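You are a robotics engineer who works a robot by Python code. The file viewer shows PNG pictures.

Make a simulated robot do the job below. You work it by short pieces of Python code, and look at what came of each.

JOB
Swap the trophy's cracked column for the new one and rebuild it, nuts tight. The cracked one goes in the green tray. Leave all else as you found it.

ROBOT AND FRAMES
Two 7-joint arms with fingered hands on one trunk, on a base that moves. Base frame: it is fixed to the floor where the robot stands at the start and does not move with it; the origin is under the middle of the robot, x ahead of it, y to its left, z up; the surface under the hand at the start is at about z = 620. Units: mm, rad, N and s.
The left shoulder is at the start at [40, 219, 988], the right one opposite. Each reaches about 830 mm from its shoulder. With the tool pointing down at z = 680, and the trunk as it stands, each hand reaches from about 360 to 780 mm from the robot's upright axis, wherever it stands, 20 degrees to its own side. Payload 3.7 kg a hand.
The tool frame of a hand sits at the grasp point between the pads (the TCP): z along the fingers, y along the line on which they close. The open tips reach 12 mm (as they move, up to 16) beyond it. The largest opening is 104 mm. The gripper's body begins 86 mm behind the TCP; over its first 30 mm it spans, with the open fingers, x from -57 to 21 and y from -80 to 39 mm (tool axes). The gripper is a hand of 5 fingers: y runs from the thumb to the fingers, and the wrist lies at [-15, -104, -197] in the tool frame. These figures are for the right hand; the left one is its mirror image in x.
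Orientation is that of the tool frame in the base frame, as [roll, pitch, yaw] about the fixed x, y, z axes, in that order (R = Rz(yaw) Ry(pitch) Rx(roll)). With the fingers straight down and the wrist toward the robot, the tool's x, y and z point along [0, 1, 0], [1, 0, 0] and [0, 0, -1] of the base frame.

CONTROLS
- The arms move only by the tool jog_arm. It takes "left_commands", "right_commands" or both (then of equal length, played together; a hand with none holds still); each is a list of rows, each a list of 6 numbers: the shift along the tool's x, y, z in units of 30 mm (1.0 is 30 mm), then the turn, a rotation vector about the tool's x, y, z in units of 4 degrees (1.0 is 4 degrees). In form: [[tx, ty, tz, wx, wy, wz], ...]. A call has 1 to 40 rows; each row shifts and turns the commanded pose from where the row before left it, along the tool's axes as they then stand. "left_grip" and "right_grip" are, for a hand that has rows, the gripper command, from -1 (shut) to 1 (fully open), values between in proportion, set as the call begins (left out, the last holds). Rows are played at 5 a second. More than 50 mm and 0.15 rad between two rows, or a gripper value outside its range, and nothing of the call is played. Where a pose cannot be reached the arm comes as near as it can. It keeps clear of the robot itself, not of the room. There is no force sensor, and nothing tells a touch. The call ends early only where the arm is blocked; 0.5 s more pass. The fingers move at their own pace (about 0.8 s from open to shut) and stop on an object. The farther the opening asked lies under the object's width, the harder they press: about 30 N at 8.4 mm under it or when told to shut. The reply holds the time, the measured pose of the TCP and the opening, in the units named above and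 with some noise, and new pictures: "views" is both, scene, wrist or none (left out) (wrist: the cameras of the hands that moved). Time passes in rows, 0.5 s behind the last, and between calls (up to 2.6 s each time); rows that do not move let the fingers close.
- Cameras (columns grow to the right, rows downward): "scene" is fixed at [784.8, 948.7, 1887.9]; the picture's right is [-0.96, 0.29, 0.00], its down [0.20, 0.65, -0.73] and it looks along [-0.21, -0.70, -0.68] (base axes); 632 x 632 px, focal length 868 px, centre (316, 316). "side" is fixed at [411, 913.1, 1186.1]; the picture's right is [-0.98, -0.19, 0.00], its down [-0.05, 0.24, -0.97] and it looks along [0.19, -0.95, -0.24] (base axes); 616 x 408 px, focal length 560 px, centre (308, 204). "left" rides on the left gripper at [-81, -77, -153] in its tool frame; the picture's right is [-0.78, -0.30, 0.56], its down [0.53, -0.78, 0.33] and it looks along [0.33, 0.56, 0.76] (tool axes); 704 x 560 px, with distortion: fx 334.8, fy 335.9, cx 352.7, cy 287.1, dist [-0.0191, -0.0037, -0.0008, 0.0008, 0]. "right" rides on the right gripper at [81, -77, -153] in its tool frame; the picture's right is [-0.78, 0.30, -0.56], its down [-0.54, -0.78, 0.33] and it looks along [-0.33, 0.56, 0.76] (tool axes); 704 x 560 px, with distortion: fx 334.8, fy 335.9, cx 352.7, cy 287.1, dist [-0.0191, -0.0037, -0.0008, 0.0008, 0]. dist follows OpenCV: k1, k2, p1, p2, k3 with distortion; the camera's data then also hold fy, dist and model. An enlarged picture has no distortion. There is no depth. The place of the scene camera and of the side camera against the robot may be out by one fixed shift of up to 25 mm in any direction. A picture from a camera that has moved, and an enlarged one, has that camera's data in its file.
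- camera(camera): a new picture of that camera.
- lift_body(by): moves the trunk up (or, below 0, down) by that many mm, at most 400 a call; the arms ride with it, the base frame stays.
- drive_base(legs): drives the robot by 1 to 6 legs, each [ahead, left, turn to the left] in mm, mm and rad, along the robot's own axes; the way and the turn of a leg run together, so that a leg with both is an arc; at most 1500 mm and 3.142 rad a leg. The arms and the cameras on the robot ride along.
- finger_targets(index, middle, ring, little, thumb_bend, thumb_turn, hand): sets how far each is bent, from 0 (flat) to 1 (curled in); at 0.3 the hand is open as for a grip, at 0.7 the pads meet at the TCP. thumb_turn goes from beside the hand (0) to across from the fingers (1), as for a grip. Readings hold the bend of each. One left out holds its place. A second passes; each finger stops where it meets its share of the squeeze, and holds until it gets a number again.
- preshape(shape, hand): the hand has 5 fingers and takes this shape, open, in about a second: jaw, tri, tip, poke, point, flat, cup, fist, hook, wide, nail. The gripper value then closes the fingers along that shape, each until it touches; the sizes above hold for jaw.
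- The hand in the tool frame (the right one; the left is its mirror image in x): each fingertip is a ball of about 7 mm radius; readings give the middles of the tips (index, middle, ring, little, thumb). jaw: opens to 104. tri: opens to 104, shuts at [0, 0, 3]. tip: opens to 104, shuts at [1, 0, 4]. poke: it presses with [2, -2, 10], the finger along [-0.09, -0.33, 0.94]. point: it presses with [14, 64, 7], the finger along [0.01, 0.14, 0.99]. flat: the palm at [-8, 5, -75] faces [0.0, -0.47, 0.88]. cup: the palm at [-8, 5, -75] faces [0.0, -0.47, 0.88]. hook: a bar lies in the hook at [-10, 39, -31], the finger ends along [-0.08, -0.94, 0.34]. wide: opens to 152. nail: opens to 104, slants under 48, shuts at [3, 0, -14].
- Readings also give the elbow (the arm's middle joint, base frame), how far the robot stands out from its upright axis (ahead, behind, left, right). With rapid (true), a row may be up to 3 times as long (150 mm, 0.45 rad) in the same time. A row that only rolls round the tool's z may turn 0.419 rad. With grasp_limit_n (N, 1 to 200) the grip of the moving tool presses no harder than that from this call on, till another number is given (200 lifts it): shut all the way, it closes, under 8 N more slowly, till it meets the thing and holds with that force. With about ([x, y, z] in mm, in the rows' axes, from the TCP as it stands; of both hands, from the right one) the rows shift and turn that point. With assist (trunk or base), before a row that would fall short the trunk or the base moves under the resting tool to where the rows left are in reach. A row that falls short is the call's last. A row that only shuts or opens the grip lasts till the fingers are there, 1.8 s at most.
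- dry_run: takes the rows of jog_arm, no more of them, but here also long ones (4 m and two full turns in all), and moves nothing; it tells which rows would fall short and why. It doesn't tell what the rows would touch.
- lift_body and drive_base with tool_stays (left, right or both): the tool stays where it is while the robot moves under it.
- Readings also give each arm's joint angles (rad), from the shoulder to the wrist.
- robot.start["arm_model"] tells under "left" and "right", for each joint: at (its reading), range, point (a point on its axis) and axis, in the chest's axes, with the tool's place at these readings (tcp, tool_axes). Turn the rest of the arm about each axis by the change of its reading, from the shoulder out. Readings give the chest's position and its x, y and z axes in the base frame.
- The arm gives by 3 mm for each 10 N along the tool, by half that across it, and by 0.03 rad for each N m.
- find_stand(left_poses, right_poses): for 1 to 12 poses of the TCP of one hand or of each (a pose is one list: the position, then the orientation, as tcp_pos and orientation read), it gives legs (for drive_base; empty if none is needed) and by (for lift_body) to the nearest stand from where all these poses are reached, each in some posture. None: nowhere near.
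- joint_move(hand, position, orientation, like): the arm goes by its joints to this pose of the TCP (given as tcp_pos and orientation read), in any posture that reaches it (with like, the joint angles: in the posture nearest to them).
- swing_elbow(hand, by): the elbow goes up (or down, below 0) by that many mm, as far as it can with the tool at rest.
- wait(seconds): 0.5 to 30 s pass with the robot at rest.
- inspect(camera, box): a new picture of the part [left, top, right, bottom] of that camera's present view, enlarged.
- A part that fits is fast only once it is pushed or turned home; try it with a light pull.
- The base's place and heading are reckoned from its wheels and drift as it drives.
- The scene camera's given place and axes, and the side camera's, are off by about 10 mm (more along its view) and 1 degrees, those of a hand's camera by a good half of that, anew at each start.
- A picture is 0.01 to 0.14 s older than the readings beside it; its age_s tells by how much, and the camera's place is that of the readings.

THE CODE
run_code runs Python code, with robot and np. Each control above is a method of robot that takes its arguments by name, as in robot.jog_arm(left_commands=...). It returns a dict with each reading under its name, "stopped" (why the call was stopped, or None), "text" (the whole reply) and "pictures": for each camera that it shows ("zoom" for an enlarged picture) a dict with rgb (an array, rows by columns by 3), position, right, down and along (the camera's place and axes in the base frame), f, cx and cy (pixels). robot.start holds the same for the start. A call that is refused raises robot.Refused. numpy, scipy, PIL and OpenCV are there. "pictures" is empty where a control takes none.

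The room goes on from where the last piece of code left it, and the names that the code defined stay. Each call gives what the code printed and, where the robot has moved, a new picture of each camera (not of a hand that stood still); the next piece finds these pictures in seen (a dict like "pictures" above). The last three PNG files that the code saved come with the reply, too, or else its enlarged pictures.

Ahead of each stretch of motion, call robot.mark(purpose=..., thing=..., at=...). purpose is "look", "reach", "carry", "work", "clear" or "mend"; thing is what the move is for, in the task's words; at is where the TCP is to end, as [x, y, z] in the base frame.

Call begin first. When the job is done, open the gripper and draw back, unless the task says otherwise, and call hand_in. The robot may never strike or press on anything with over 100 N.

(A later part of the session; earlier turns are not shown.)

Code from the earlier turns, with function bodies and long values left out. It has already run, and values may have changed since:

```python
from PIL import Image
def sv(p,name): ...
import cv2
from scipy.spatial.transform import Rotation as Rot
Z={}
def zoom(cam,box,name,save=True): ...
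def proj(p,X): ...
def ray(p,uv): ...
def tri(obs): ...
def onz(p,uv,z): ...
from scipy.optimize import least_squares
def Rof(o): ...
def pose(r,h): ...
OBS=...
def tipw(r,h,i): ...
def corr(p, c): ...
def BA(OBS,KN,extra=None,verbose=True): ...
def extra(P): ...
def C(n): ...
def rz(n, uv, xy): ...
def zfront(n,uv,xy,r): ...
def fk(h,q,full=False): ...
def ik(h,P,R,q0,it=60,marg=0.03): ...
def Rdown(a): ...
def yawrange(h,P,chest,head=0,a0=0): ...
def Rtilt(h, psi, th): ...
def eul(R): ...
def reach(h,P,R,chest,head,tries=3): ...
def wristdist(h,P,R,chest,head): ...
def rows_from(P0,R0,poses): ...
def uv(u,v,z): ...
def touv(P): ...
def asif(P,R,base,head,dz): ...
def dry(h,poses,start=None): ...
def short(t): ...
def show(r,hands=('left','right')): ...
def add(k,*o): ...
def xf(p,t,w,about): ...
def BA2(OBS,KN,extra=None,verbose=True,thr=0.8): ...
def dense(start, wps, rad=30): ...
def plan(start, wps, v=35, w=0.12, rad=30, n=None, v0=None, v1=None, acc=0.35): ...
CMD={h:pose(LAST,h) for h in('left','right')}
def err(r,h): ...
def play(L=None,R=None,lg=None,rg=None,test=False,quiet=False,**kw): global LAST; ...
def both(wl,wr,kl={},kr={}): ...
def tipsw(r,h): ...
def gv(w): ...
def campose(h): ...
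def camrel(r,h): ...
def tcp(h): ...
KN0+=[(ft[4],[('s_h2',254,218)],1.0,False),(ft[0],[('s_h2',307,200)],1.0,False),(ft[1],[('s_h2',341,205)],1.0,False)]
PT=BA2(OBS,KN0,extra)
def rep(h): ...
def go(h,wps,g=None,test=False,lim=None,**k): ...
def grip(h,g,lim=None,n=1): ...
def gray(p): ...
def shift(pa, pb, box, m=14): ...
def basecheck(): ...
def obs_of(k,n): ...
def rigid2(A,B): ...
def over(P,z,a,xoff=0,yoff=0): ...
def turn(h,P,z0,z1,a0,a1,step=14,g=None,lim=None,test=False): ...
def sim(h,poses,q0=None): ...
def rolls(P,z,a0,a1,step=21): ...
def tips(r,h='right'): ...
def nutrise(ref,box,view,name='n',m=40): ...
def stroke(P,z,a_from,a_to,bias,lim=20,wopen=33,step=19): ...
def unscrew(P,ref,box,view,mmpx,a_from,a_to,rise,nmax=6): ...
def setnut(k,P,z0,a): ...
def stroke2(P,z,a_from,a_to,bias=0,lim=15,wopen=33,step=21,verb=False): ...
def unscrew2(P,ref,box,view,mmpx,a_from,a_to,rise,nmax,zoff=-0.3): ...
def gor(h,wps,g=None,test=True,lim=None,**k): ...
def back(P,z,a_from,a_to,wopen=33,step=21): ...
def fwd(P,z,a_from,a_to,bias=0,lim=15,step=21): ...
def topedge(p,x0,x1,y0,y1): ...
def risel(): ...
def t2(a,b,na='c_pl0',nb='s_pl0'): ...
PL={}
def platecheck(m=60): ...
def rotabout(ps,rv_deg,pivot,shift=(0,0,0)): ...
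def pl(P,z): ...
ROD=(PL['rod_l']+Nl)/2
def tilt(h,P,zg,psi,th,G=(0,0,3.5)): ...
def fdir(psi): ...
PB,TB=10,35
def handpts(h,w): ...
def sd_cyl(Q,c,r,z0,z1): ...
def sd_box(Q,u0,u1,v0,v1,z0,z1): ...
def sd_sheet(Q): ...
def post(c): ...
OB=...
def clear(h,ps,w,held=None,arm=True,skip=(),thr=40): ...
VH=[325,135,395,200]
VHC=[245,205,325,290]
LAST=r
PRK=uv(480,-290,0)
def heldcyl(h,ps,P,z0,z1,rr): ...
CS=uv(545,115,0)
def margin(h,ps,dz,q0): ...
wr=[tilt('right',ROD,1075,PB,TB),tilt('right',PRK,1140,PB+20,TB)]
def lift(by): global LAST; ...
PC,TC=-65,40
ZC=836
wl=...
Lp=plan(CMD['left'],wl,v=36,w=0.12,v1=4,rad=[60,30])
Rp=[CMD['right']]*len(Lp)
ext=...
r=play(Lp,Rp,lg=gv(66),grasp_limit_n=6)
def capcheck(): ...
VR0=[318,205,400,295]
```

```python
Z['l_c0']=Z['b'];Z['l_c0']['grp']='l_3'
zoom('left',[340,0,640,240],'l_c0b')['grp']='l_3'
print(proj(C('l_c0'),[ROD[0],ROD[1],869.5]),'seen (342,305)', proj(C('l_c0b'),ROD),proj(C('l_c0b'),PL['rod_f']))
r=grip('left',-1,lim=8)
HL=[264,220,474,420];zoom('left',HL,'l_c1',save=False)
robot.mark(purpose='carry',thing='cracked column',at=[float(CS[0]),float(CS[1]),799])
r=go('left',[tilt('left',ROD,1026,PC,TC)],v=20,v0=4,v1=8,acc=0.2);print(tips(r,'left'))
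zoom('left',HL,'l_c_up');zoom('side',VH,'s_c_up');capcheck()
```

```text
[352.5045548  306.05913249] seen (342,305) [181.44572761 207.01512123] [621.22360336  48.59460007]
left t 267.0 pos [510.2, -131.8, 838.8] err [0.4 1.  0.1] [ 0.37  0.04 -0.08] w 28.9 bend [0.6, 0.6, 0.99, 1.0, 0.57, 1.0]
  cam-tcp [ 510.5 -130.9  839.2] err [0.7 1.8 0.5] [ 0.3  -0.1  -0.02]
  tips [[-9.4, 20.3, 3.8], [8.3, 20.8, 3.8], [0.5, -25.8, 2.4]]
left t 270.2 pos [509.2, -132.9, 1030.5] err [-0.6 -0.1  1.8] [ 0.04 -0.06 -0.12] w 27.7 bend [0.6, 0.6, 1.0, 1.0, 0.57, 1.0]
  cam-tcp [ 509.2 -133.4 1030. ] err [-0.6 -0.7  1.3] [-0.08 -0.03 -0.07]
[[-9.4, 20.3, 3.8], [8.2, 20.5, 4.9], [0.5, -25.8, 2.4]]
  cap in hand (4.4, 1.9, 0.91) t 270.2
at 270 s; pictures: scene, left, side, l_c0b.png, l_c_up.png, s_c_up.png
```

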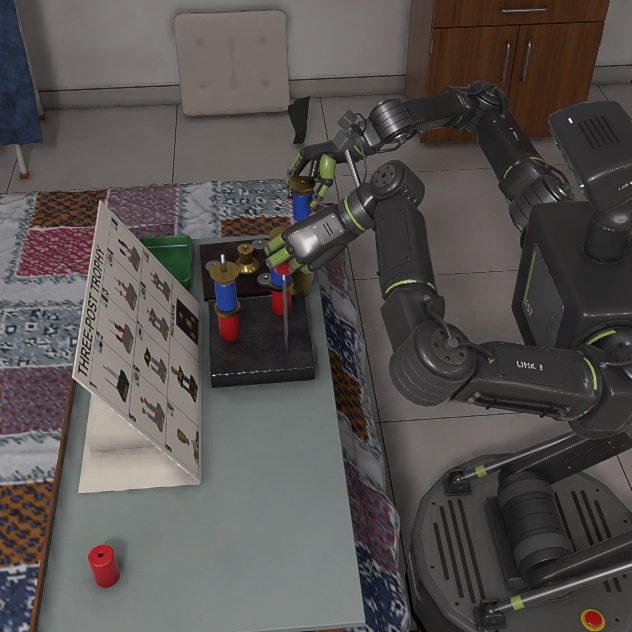

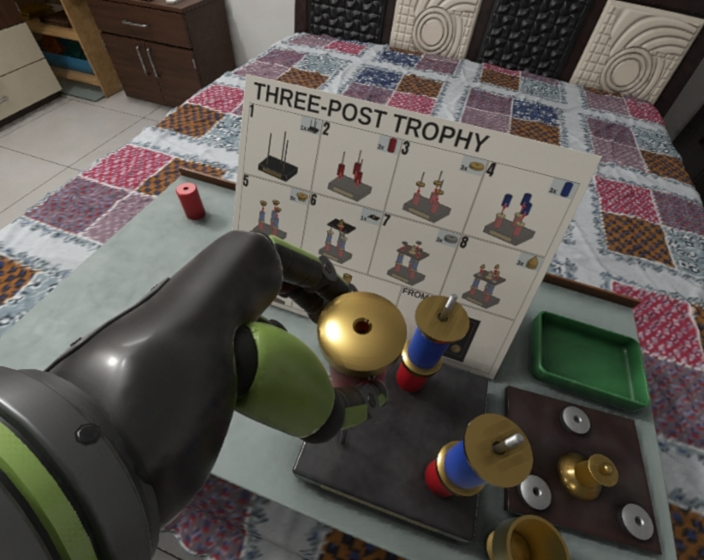

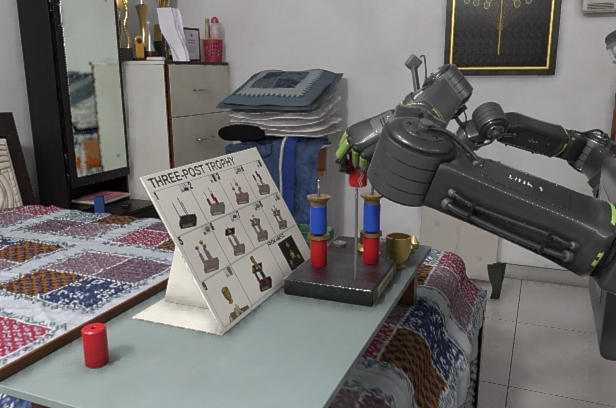

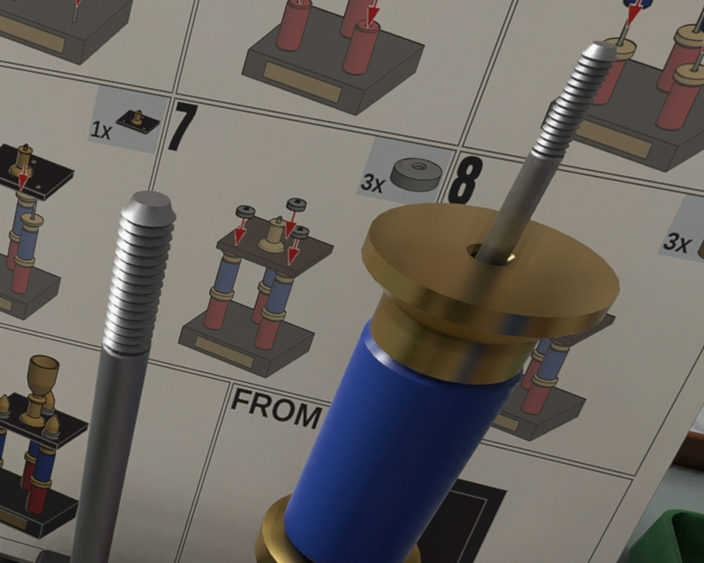

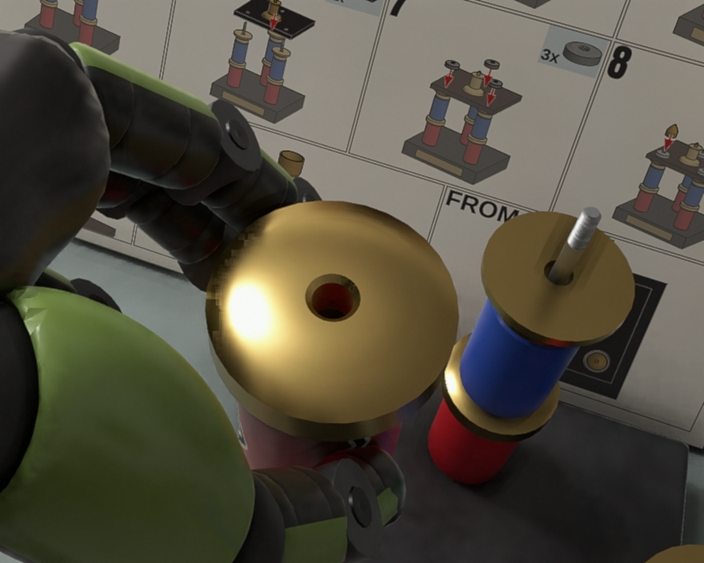

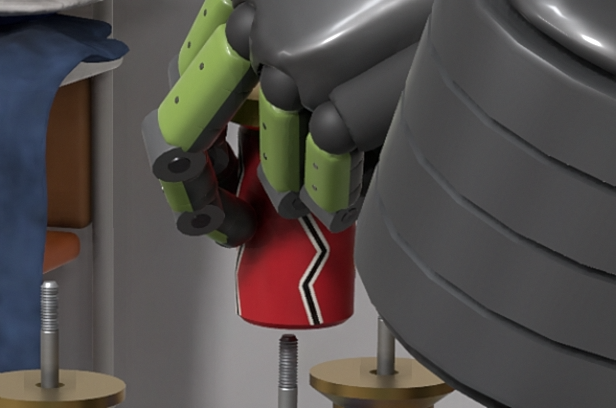

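```python
Z['l_c_up']['grp']='l_4'
zoom('left',[130,150,270,260],'l_n1')['grp']='l_4'
zoom('left',[420,280,600,480],'l_n2')['grp']='l_4'
```

```text
at 270 s; pictures: l_n1.png, l_n2.png
```

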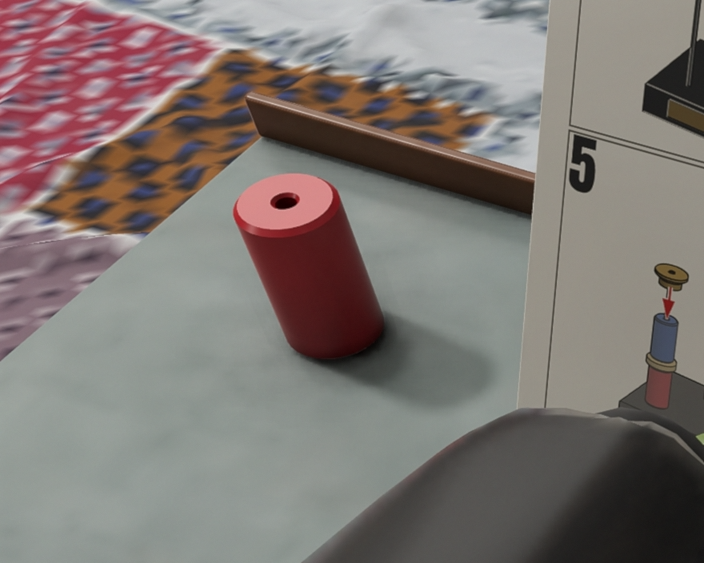

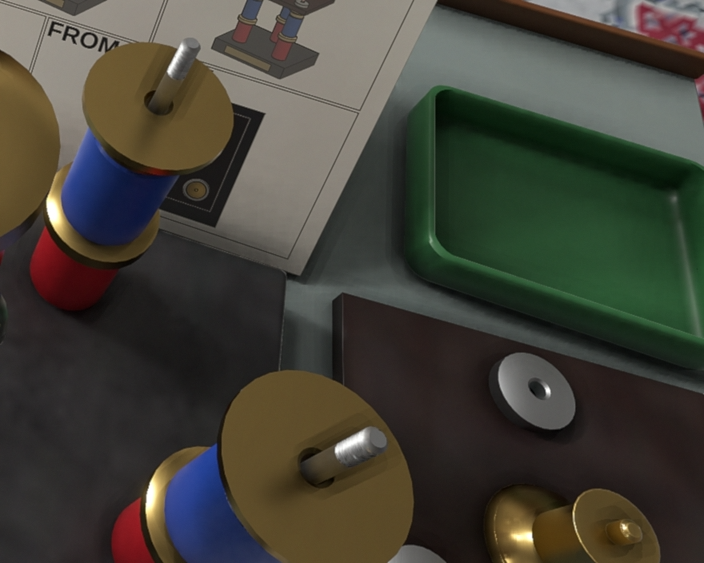

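```python
for k in Z: Z[k].setdefault('grp',None)
add('rod_f',('c_pl0',132,290),('s_pl0',183,177),('l_c0b',602,46),('l_c_up',591,212),('l_n2',191,44))
add('rod_l',('c_pl0',491,392),('s_pl0',407,228),('l_c0b',151,197))
add('rod_r',('c_pl0',461,148),('s_pl0',501,167),('l_n2',376,439))
add('new',('l_n1',285,201));add('S_br',('l_n2',298,274))
PT3=BA2(OBS,KN0,extra,verbose=False)
def uphold(): pass
ZCT=801
wl=[tilt('left',ROD,1045,PC,TC),tilt('left',uv(535,50,0),1035,PC,TC),tilt('left',CS,930,PC,TC),tilt('left',CS,ZCT-0.5,PC,TC)]
ps=plan(CMD['left'],wl,v=30,v0=8,v1=2.5,rad=[12,40,40],acc=0.25);play(L=ps,test=True)
OB['post_l']=lambda Q:sd_cyl(Q,ROD,3,800,985)
clear('left',ps[1:],28,held=heldcyl('left',CMD['left'],ROD,990,1060,20))
```

```text
scene [  4.4 -19.4   9. ] [ 0.26 -0.08  0.34]
side [  5.6 -11.5  -4.1] [1.   0.17 0.43]
left [-2.5 -3.3 -8.4] [ 0.09 -0.07  0.36]
right [6.3 8.  5. ] [-0.65 -0.14 -0.35]
odo [ 0.0143  0.7403 -0.0025]
l_1 [0.4 0.2 0.3] [-0.1 -1.1  0.2]
l_2 [-0.5  0.   0. ] [ 0.4  0.6 -0.9]
l_3 [-0.4 -1.5  0.1] [-0.3 -0.2 -0.8]
l_4 [ 0.2  0.3 -0.1] [0.  0.4 0.7]
old_left [ 0.4 -0.  -0. ] [ 0.  -0.1  0.3]
old_right [ 0.3 -0.  -0.1] [ 0.1 -0.1 -0.1]
r_1 [-0.3  0.3  0. ] [0.4 0.2 0. ]
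r_2 [-0.3  0.   0. ] [0.2 0.5 0.1]
P_fl [ 637.8 -131.5  961.4]
P_nl [ 491.7 -100.4  961.4]
P_nr [ 456.7 -266.1  961.3]
P_fr [ 602.7 -297.   961.3]
N_f [ 595.3 -209.  1003.7]
N_r [ 486.5 -243.9 1003.6]
N_l [ 510.4 -132.3 1003.6]
S_tl [ 858.7   47.7 1028.1]
S_tr [ 774.9 -363.8 1028.2]
S_bl [712.9  76.4 767.9]
S_br [ 628.6 -332.1  768.2]
foot [900.7  39.4 766.9]
new [874.8 200.3 824.1]
T_nr [ 354.3 -502.3  763.6]
rod_f [ 597.1 -208.8  984.5]
rod_l [ 510.9 -133.9  984.6]
rod_r [ 489.2 -246.3  984.3]
dry [15] every row is in reach
clearance {'table': (-10.0, 13.5, (16, 0, 23)), 'post_l': (4.0, 0.0, (16, 0, 23))}
at 270 s; pictures: scene, side
```

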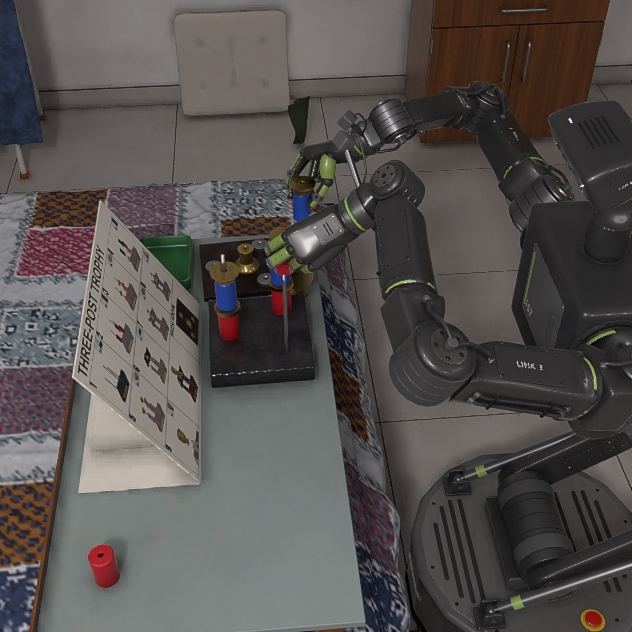

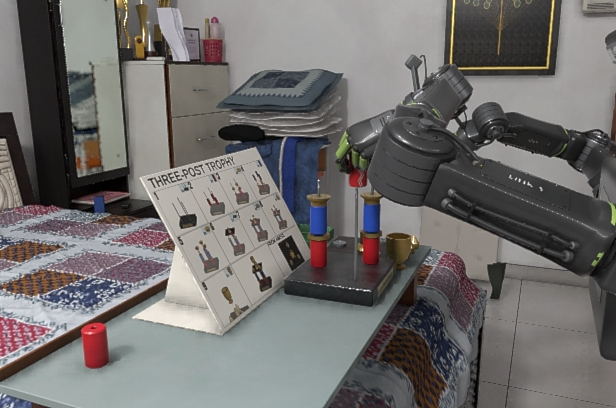

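```python
r=play(L=ps);rep('left');print(tips(r,'left'),r['left_elbow'])
zoom('left',HL,'a');print(shift(Z['l_c_up'],Z['a'],(290,260,380,340),m=40));zoom('side',[290,250,400,350],'b');capcheck()
```

```text
left t 273.6 pos [555.4, 4.1, 805.0] err [-0.6  0.9  1.8] [-0.11 -0.02 -0.09] w 27.7 bend [0.6, 0.6, 1.0, 1.0, 0.57, 1.0]
  cam-tcp [555.1   3.2 805.5] err [-0.9  0.   2.3] [-0.19 -0.04 -0.03]
[[-9.4, 20.3, 3.8], [8.2, 20.5, 4.9], [0.5, -25.8, 2.4]] [407.8, 380.7, 967.7]
(1.0, -1.1, 0.99)
  cap in hand (5.0, 2.0, 0.92) t 273.6
at 274 s; pictures: scene, left, side, a.png, b.png
```

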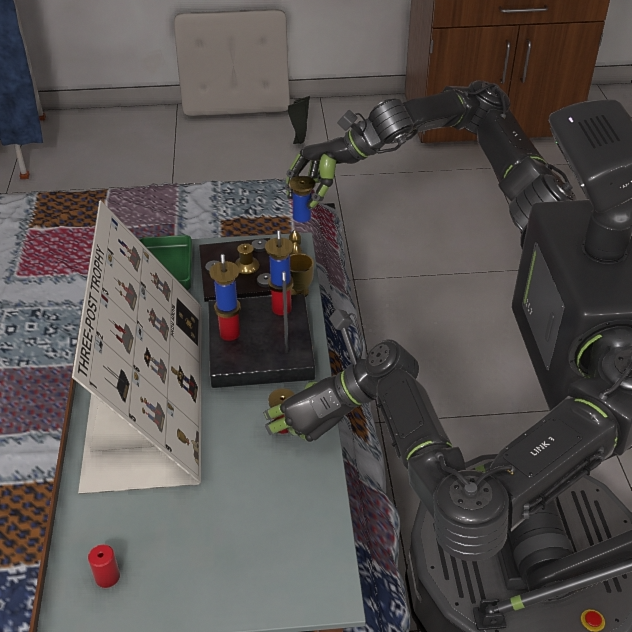

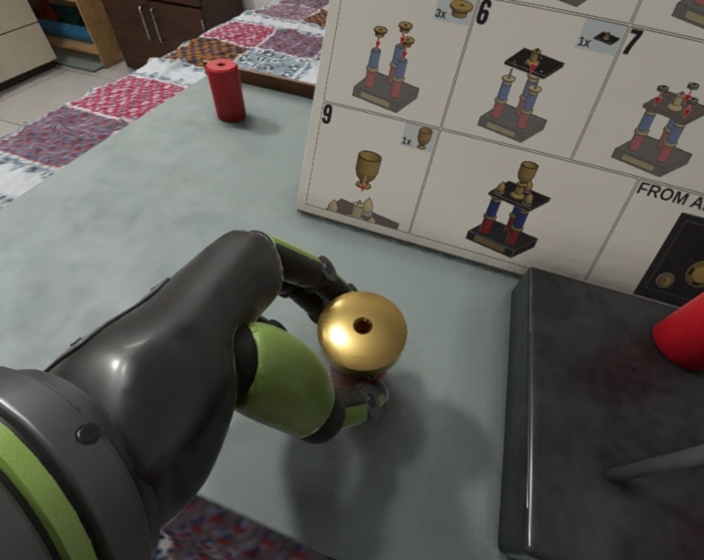

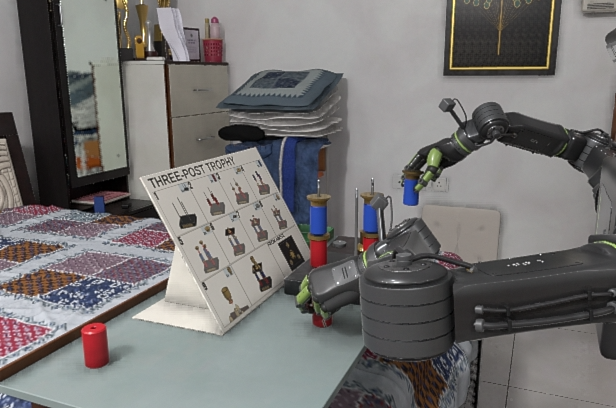

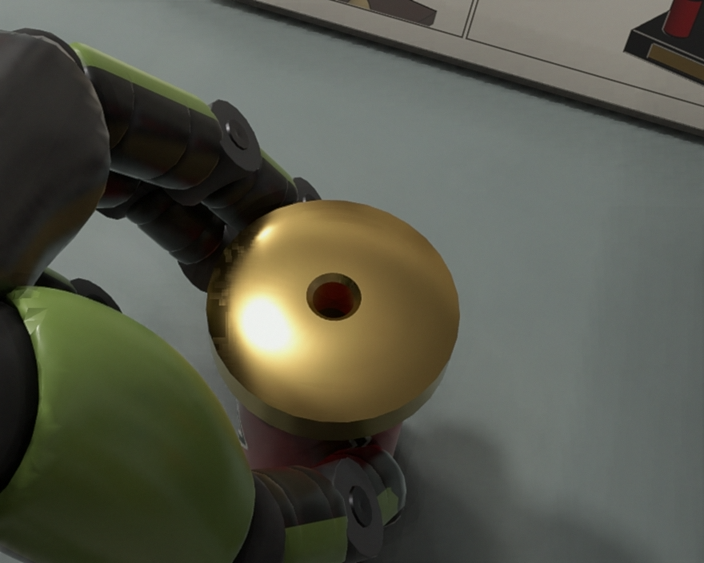

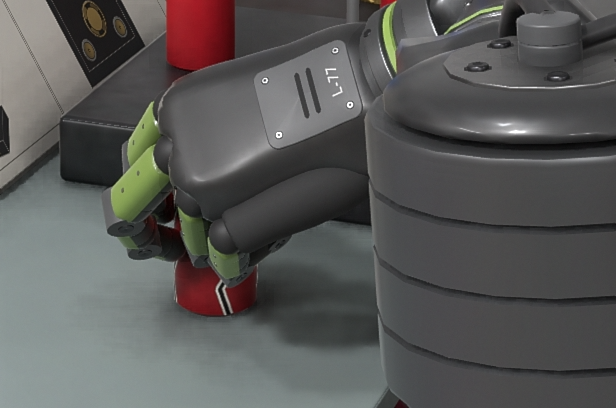

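```python
print(zfront('b',(216,316),CS,18))
robot.mark(purpose='clear',thing='cracked column',at=[float(x) for x in CS-fdir(PC)*70+[0,0,850]])
r=grip('left',gv(66))
zoom('left',HL,'l_cs');zoom('left',[160,30,300,150],'l_n3')['grp']='l_5'
NEW=PT3['new'].copy();PN=-40;ZNW=802
OB['cracked']=lambda Q:np.minimum(sd_cyl(Q,CS,18,760,826),sd_cyl(Q,CS,23,824,835))
wl=[tilt('left',CS-fdir(PC)*70,850,PC,TC),tilt('left',uv(600,340,0),865,-50,TC),tilt('left',NEW-fdir(PN)*55,ZNW+28,PN,TC),tilt('left',NEW,ZNW,PN,TC)]
ps=plan(CMD['left'],wl,v=38,v0=10,v1=4,rad=[30,60,28]);play(L=ps,test=True);clear('left',ps,66)
```

```text
765.7
left t 275.1 pos [556.8, 3.8, 804.0] err [0.8 0.6 0.8] [-0.11 -0.02 -0.09] w 69.8 bend [0.44, 0.44, 0.96, 0.97, 0.43, 0.99]
  cam-tcp [555.7   3.2 805.1] err [-0.3  0.   2. ] [-0.14  0.01  0.01]
  tips [[-9.1, 41.3, 4.4], [8.8, 40.3, 4.2], [0.1, -40.4, 2.9]]
dry [16] every row is in reach
clearance {'table': (24.2, 15.5, (9, 39, 3)), 'new': (13.7, 15.5, (0, -40, 3)), 'cracked': (11.0, 0.5, (-9, 39, 3))}
at 275 s; pictures: scene, left, side, l_cs.png, l_n3.png
```

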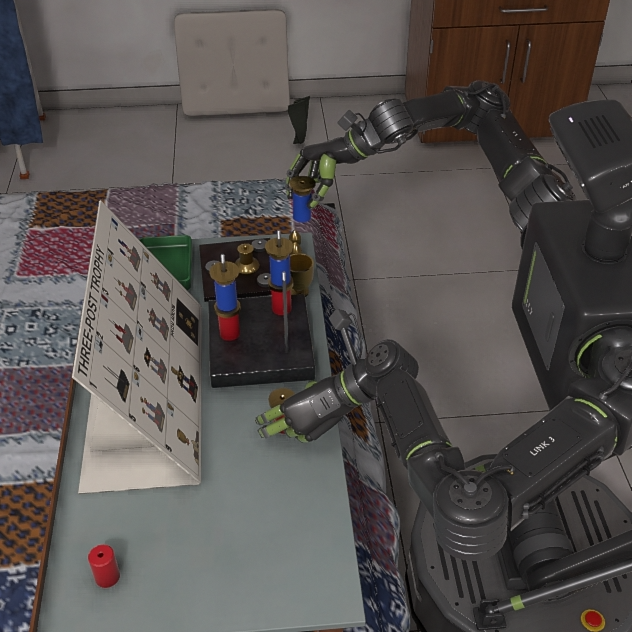

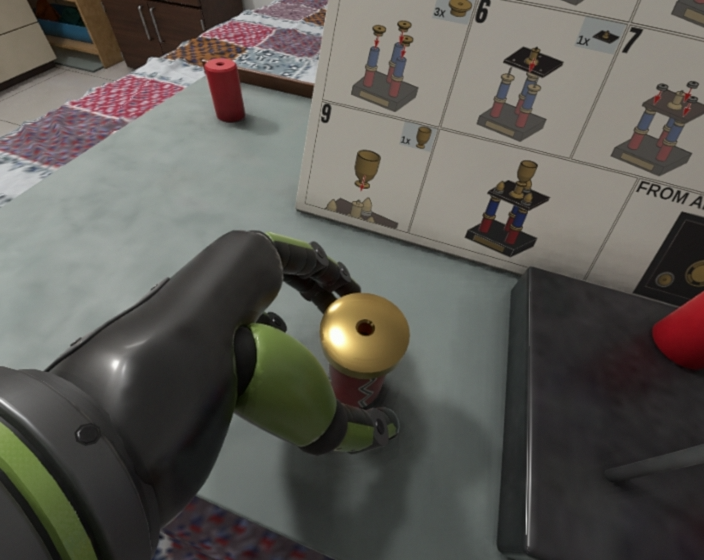

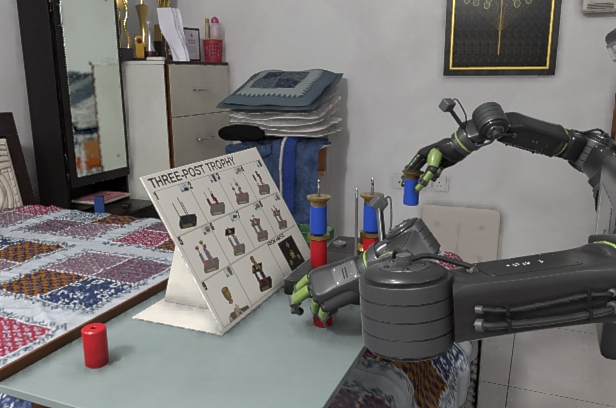

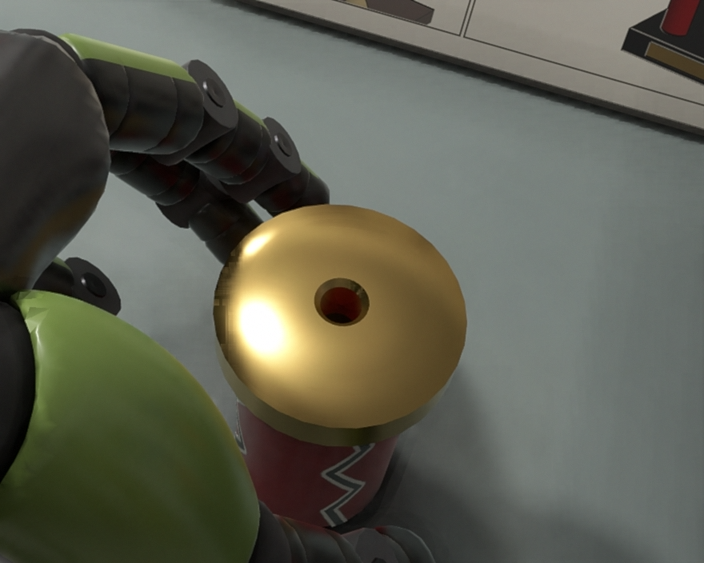

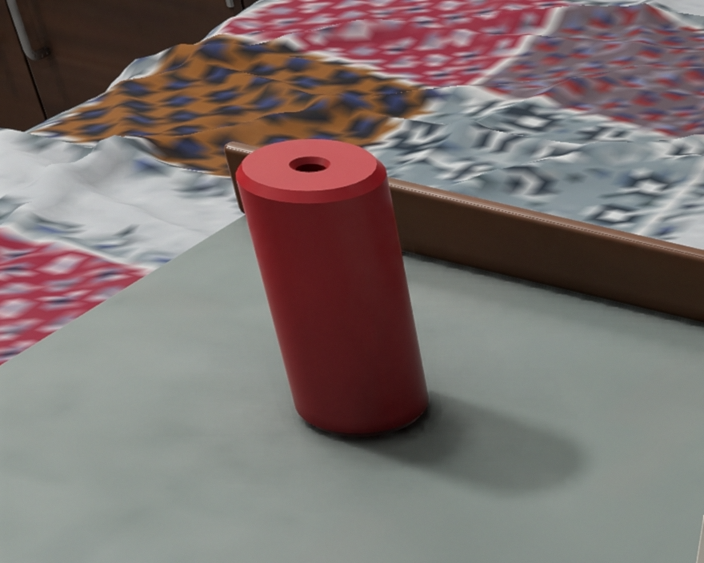

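```python
print(proj(C('l_n3'),NEW),'seen (310,164)')
robot.mark(purpose='reach',thing='new column',at=[float(NEW[0]),float(NEW[1]),ZNW])
r=play(L=ps);rep('left');print(r['left_joint angles'])
zoom('left',HL,'l_nw0');zoom('side',[55,290,155,385],'a');zoom('scene',[65,520,155,610],'b');capcheck()
```

```text
[313.41987744 166.51884518] seen (310,164)
left t 278.7 pos [873.6, 202.1, 807.2] err [0.5 0.4 2.5] [ 0.15 -0.27  0.04] w 69.5 bend [0.44, 0.44, 0.95, 0.96, 0.43, 0.99]
  cam-tcp [872.8 201.9 806.7] err [-0.2  0.2  2. ] [ 0.08 -0.24  0.08]
[1.508, 0.454, -1.569, 0.677, -2.258, 0.813, -1.293]
  cap in hand (7.2, 2.8, 0.91) t 278.7
at 279 s; pictures: scene, left, side, l_nw0.png, a.png, b.png
```

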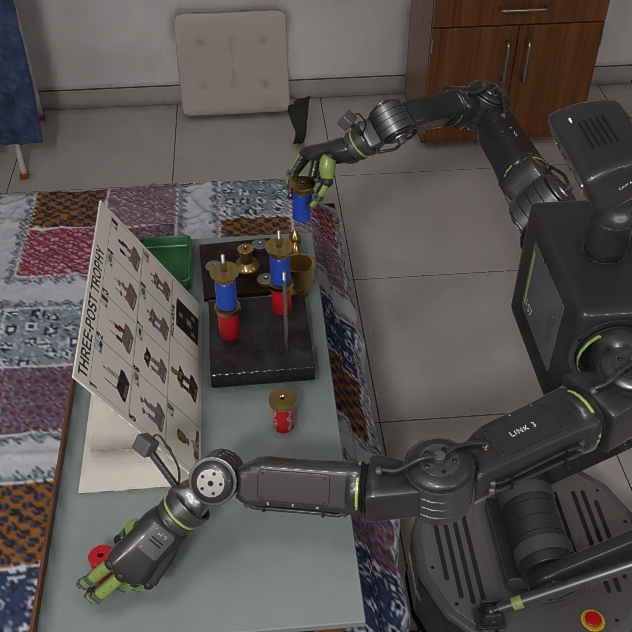

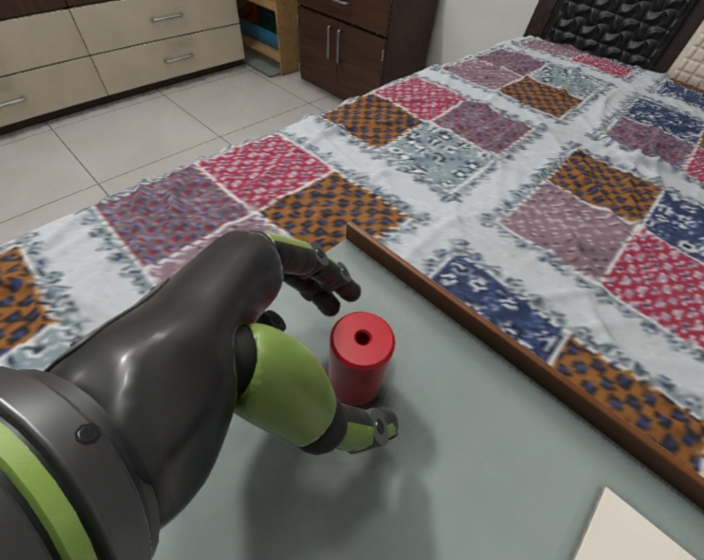

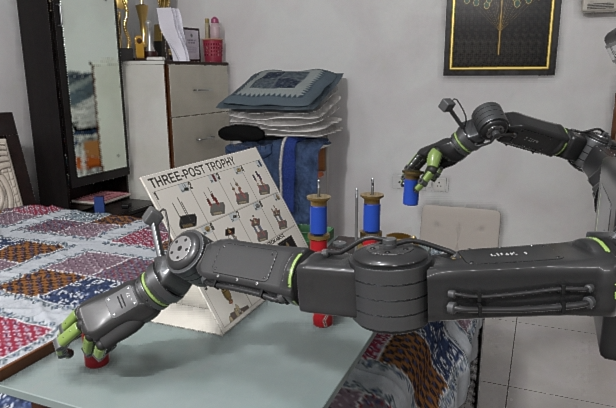

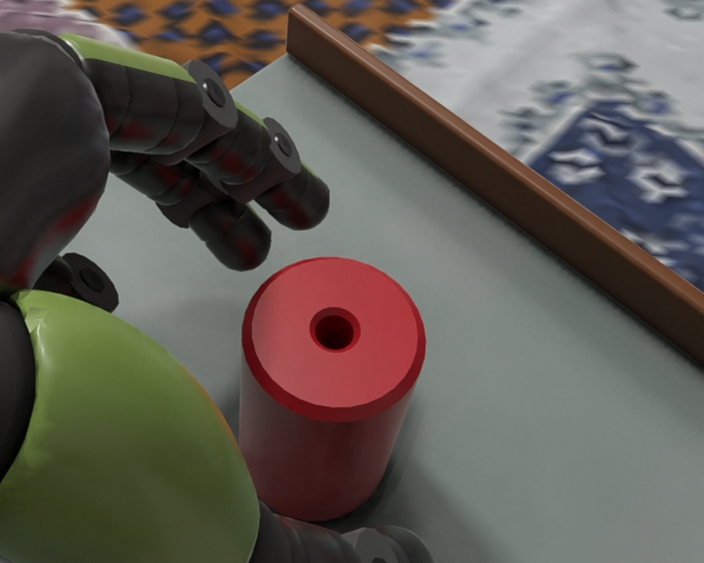

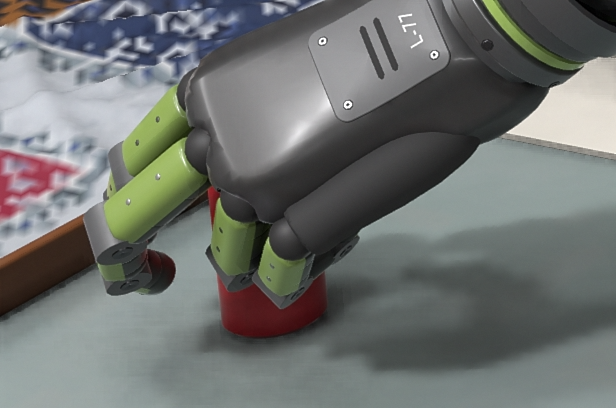

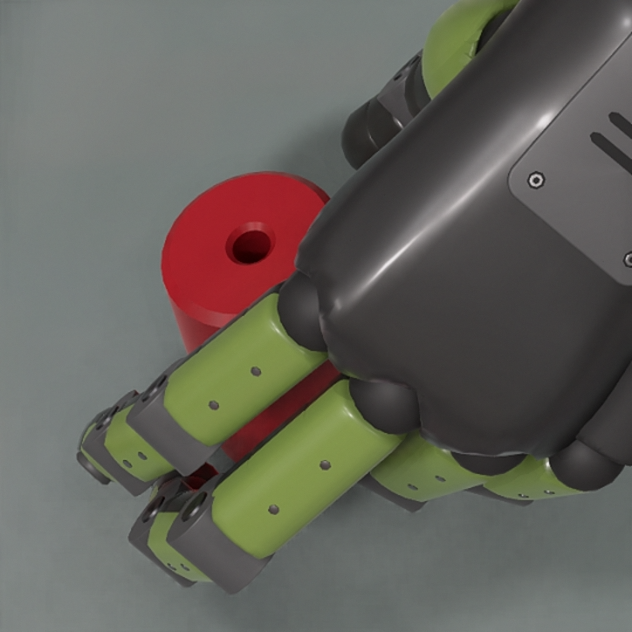

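```python
r=grip('left',-1,lim=8)
zoom('left',HL,'l_nw1',save=False)
robot.mark(purpose='carry',thing='new column',at=[float(ROD[0]),float(ROD[1]),839])
wl=[tilt('left',NEW-fdir(PN)*8,850,PN,TC),tilt('left',uv(620,290,0),930,-52,TC),tilt('left',uv(532,40,0),1062,PC,TC),tilt('left',ROD,1060,PC,TC),tilt('left',ROD,1030,PC,TC)]
ps=plan(CMD['left'],wl,v=36,v0=6,v1=3,rad=[25,70,30,15]);ok=play(L=ps,test=True)
clear('left',ps,28,held=heldcyl('left',CMD['left'],NEW,774,824,18),skip=('new',))
```

```text
left t 280.8 pos [873.3, 202.5, 807.5] err [0.2 0.8 2.8] [ 0.12 -0.17  0.26] w 27.5 bend [0.61, 0.62, 0.95, 0.96, 0.55, 1.0]
  cam-tcp [872.6 202.4 807. ] err [-0.5  0.7  2.3] [ 0.09 -0.31  0.18]
  tips [[-9.5, 17.4, 3.7], [8.0, 17.1, 3.7], [0.3, -27.1, 2.5]]
dry [21] every row is in reach
clearance {'table': (6.4, 0.0, (12, 0, 18)), 'post_l': (8.0, 20.5, (12, 0, 18))}
at 281 s; pictures: scene, left, side, 484_zoom.png
```

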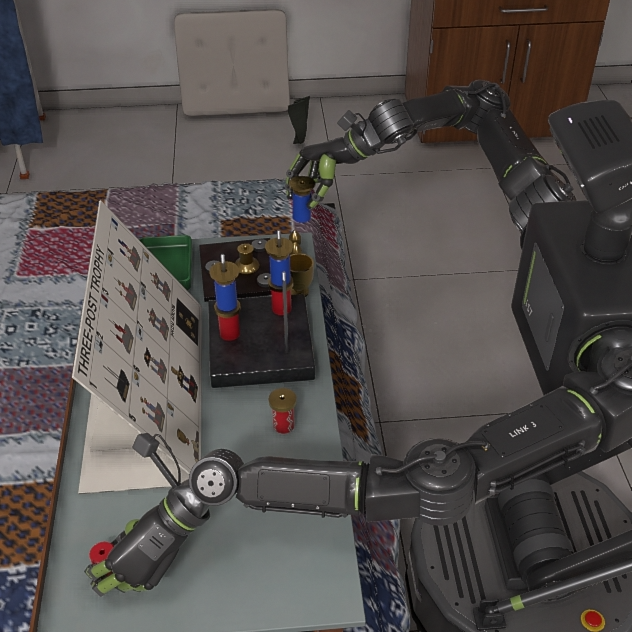

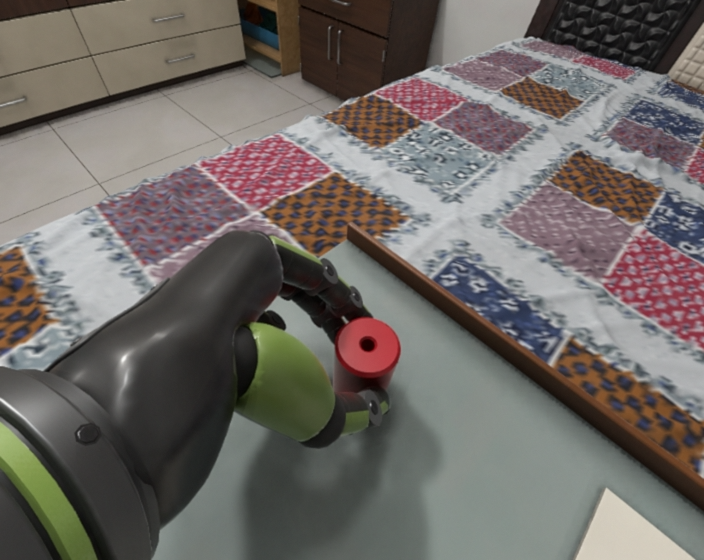

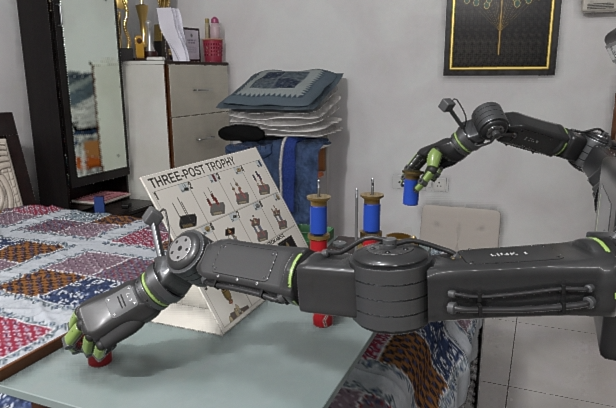

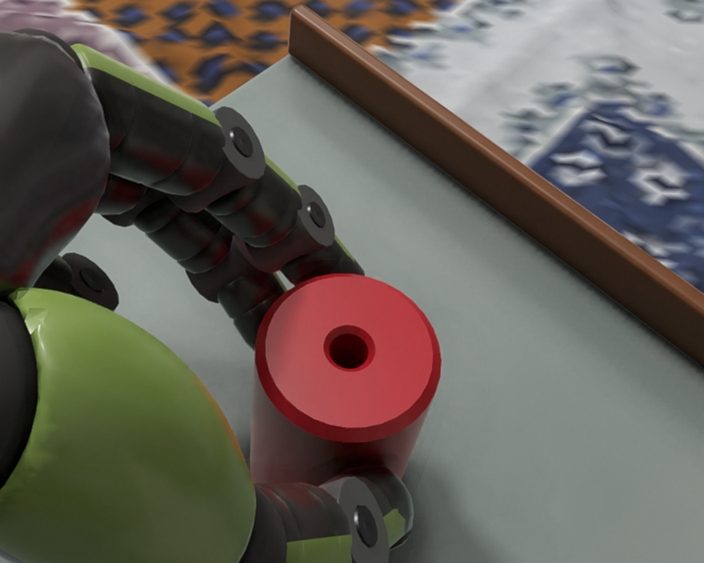

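```python
GN=(0,-4.5,3.5)
wl[-3:]=[tilt('left',uv(532,40,0),1062,PC,TC,GN),tilt('left',ROD,1060,PC,TC,GN),tilt('left',ROD,1030,PC,TC,GN)]
ps=plan(CMD['left'],wl,v=36,v0=6,v1=3,rad=[25,70,30,15])
r=play(L=ps);rep('left');print(tips(r,'left'))
zoom('left',HL,'l_nw2');zoom('side',VH,'s_n_up');zoom('scene',VHC,'c_n_up');capcheck()
```

```text
left t 285.5 pos [513.9, -131.2, 1033.3] err [-0.  -0.3  0.6] [ 0.06 -0.24  0.08] w 26.6 bend [0.62, 0.63, 1.0, 1.0, 0.56, 1.0]
  cam-tcp [ 512.3 -130.4 1033.6] err [-1.6  0.5  0.9] [-0.01 -0.16  0.21]
[[-9.5, 17.4, 3.7], [8.7, 15.5, 3.8], [0.3, -27.1, 2.5]]
  cap in hand (5.3, 2.0, 0.91) t 285.5
at 285 s; pictures: scene, left, side, l_nw2.png, s_n_up.png, c_n_up.png
```

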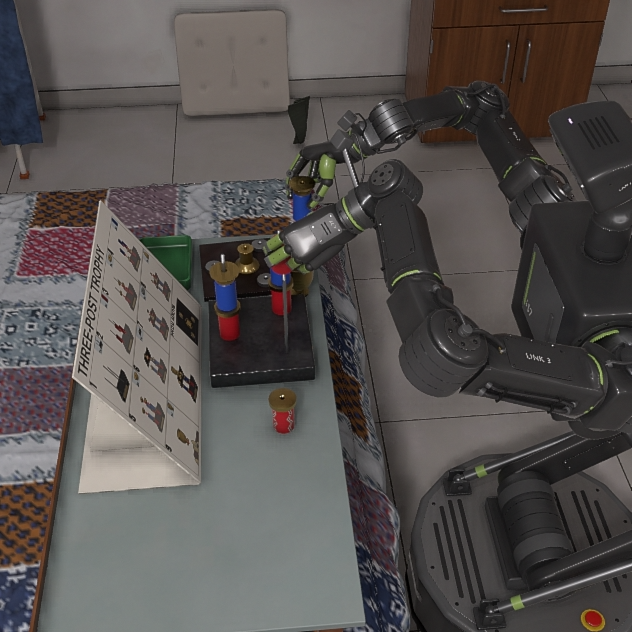

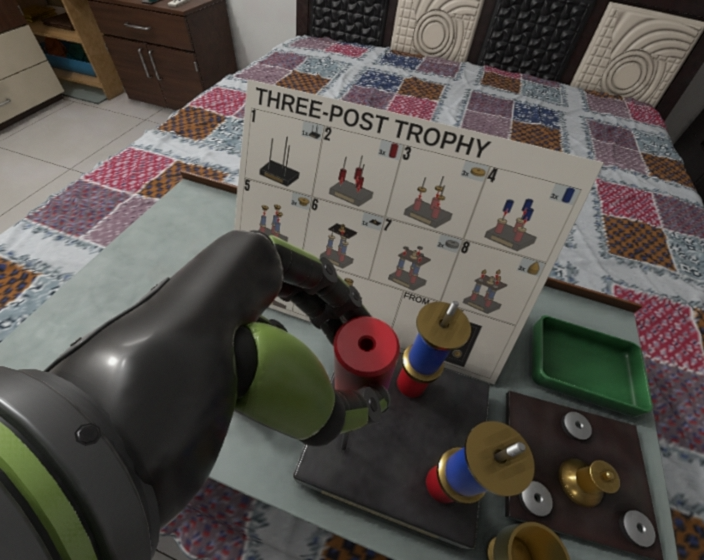

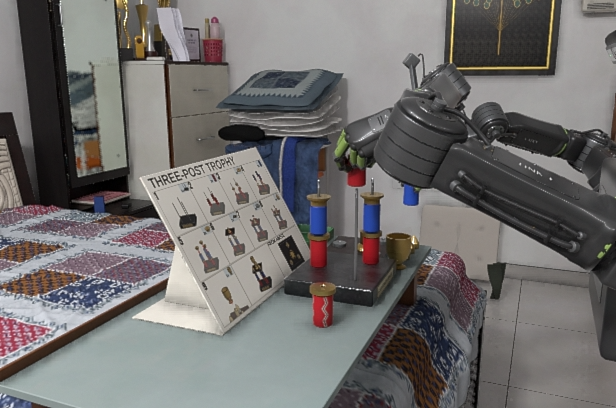

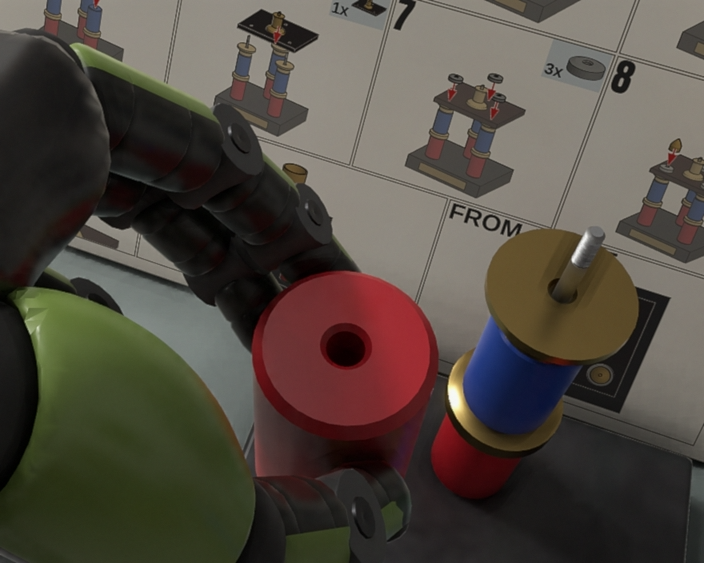

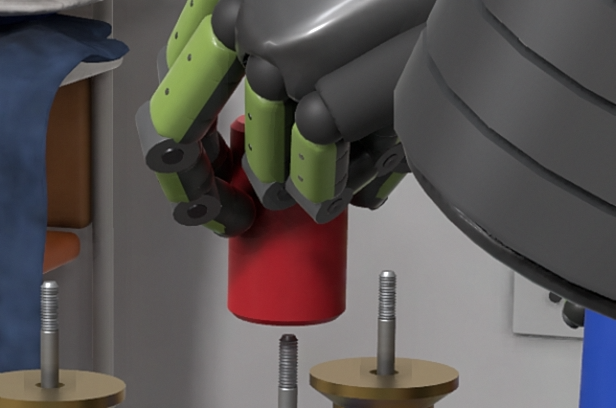

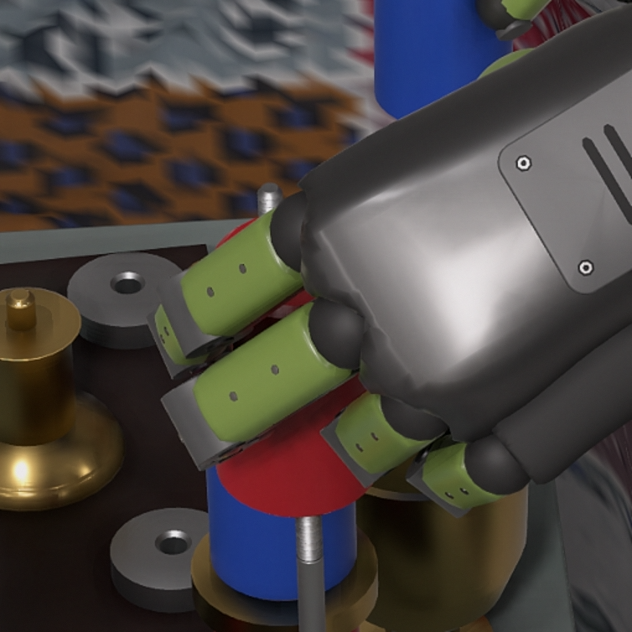

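```python
from scipy.ndimage import map_coordinates,gaussian_filter
from scipy.spatial import ConvexHull
def solid(x,prof):
    R=Rot.from_rotvec([x[3],x[4],0]).as_matrix();t=np.linspace(0,2*np.pi,72,endpoint=False)
    return np.concatenate([np.c_[r_*np.cos(t),r_*np.sin(t),np.full(72,z)] for r_,z in prof])@R.T+x[:3]
def hulld(p,x,prof,pts):
    q=proj(p,solid(x,prof));H=ConvexHull(q);return (pts@H.equations[:,:2].T+H.equations[:,2]).max(1)
def feat(p,kind):
    a=p['rgb'].astype(float)+6;s=a.sum(2)
    f={'red':(a[...,0]-a[...,1])/s,'blue':(a[...,2]-a[...,0])/s,'gold':(a[...,0]-a[...,2])/s}[kind]
    return gaussian_filter(f,0.7)
def fitsolid(x0,prof,views,kind,rng=8,draw=None,tiltsig=0.1):
    x=np.array(x0,float)
    for it in range(4):
        E=[]
        for n,boxes,wt in views:
            p=C(n);F=feat(p,kind);q=proj(p,solid(x,prof));H=ConvexHull(q);V=q[H.vertices];pts=[]
            for a,b in zip(V,np.roll(V,-1,0)):
                L=np.linalg.norm(b-a);nn=np.array([(b-a)[1],-(b-a)[0]])/L
                for s in np.arange(0.5,max(1,L/4))/max(1,L/4):
                    c=a+(b-a)*s
                    if not any(l<=c[0]<=r_ and t<=c[1]<=bt for l,t,r_,bt in boxes):continue
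                    k=np.arange(-rng,rng+.01,0.25) if it<2 else np.arange(-3,3.01,.25)
                    v=map_coordinates(F,[c[1]+k*nn[1]-0.5,c[0]+k*nn[0]-0.5],order=1);g=-np.gradient(v);j=g.argmax()
                    if v[:4].mean()-v[-4:].mean()>0.05 and 0<j<len(k)-1:
                        w=np.clip(g-g[j]*0.5,0,None)*(np.abs(k-k[j])<2);pts.append(c+nn*(k@w)/w.sum())
            E.append((p,np.array(pts).reshape(-1,2),wt))
        f=lambda y:np.concatenate([hulld(p,y,prof,pts)*wt for p,pts,wt in E if len(pts)]+[y[3:]/tiltsig])
        s=least_squares(f,x,loss='soft_l1',f_scale=0.7,x_scale=[1,1,1,.02,.02],diff_step=None);x=s.x
    print('fit',np.round(x[:3],2),'tilt',np.round(np.degrees(x[3:]),2),[(len(pts),round(float(np.std(hulld(p,x,prof,pts))),2),round(float(np.mean(hulld(p,x,prof,pts))),2)) for p,pts,wt in E if len(pts)])
    if draw:
        ims=[]
        for p,pts,wt in E:
            im=p['rgb'].copy();q=proj(p,solid(x,prof));cv2.polylines(im,[np.int32(q[ConvexHull(q).vertices]*16)],True,(0,255,0),1,cv2.LINE_AA,4)
            for a in pts:cv2.circle(im,(int(a[0]),int(a[1])),1,(255,255,0),-1)
            ims.append(cv2.copyMakeBorder(im,0,640-im.shape[0],0,0,cv2.BORDER_CONSTANT))
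        Image.fromarray(np.concatenate(ims,1)).save(draw)
    return x
COLP=[(16.5,0),(18,1.5),(18,58.5),(16.5,60)]
RODF=tri([(C('c_pl0'),(491,392)),(C('s_pl0'),(407,228))])[0];print('rod',RODF,onz(C('s_n_up'),(288,335),984.5),rz('s_n_up',(288,335),RODF))
x=fitsolid([RODF[0],RODF[1],991,0,0],COLP,[('s_n_up',[(200,245,370,335)],1),('c_n_up',[(215,470,296,530),(324,495,362,530)],1),('l_nw2',[(240,260,450,460)],0.3)],'red',draw='a.png')
print('offset to rod',np.round(x[:3]-RODF,2))
```

```text
rod [ 510.87287876 -134.46777195  984.20726389] [ 510.87851424 -134.44896051  984.5       ] (0.0, 984.5)
fit [ 512.27 -137.61  990.98] tilt [-2.8  -2.16] [(69, 0.77, -0.73), (38, 0.41, 0.07), (116, 0.94, -0.37)]
offset to rod [ 1.4  -3.14  6.78]
at 285 s; pictures: a.png
```

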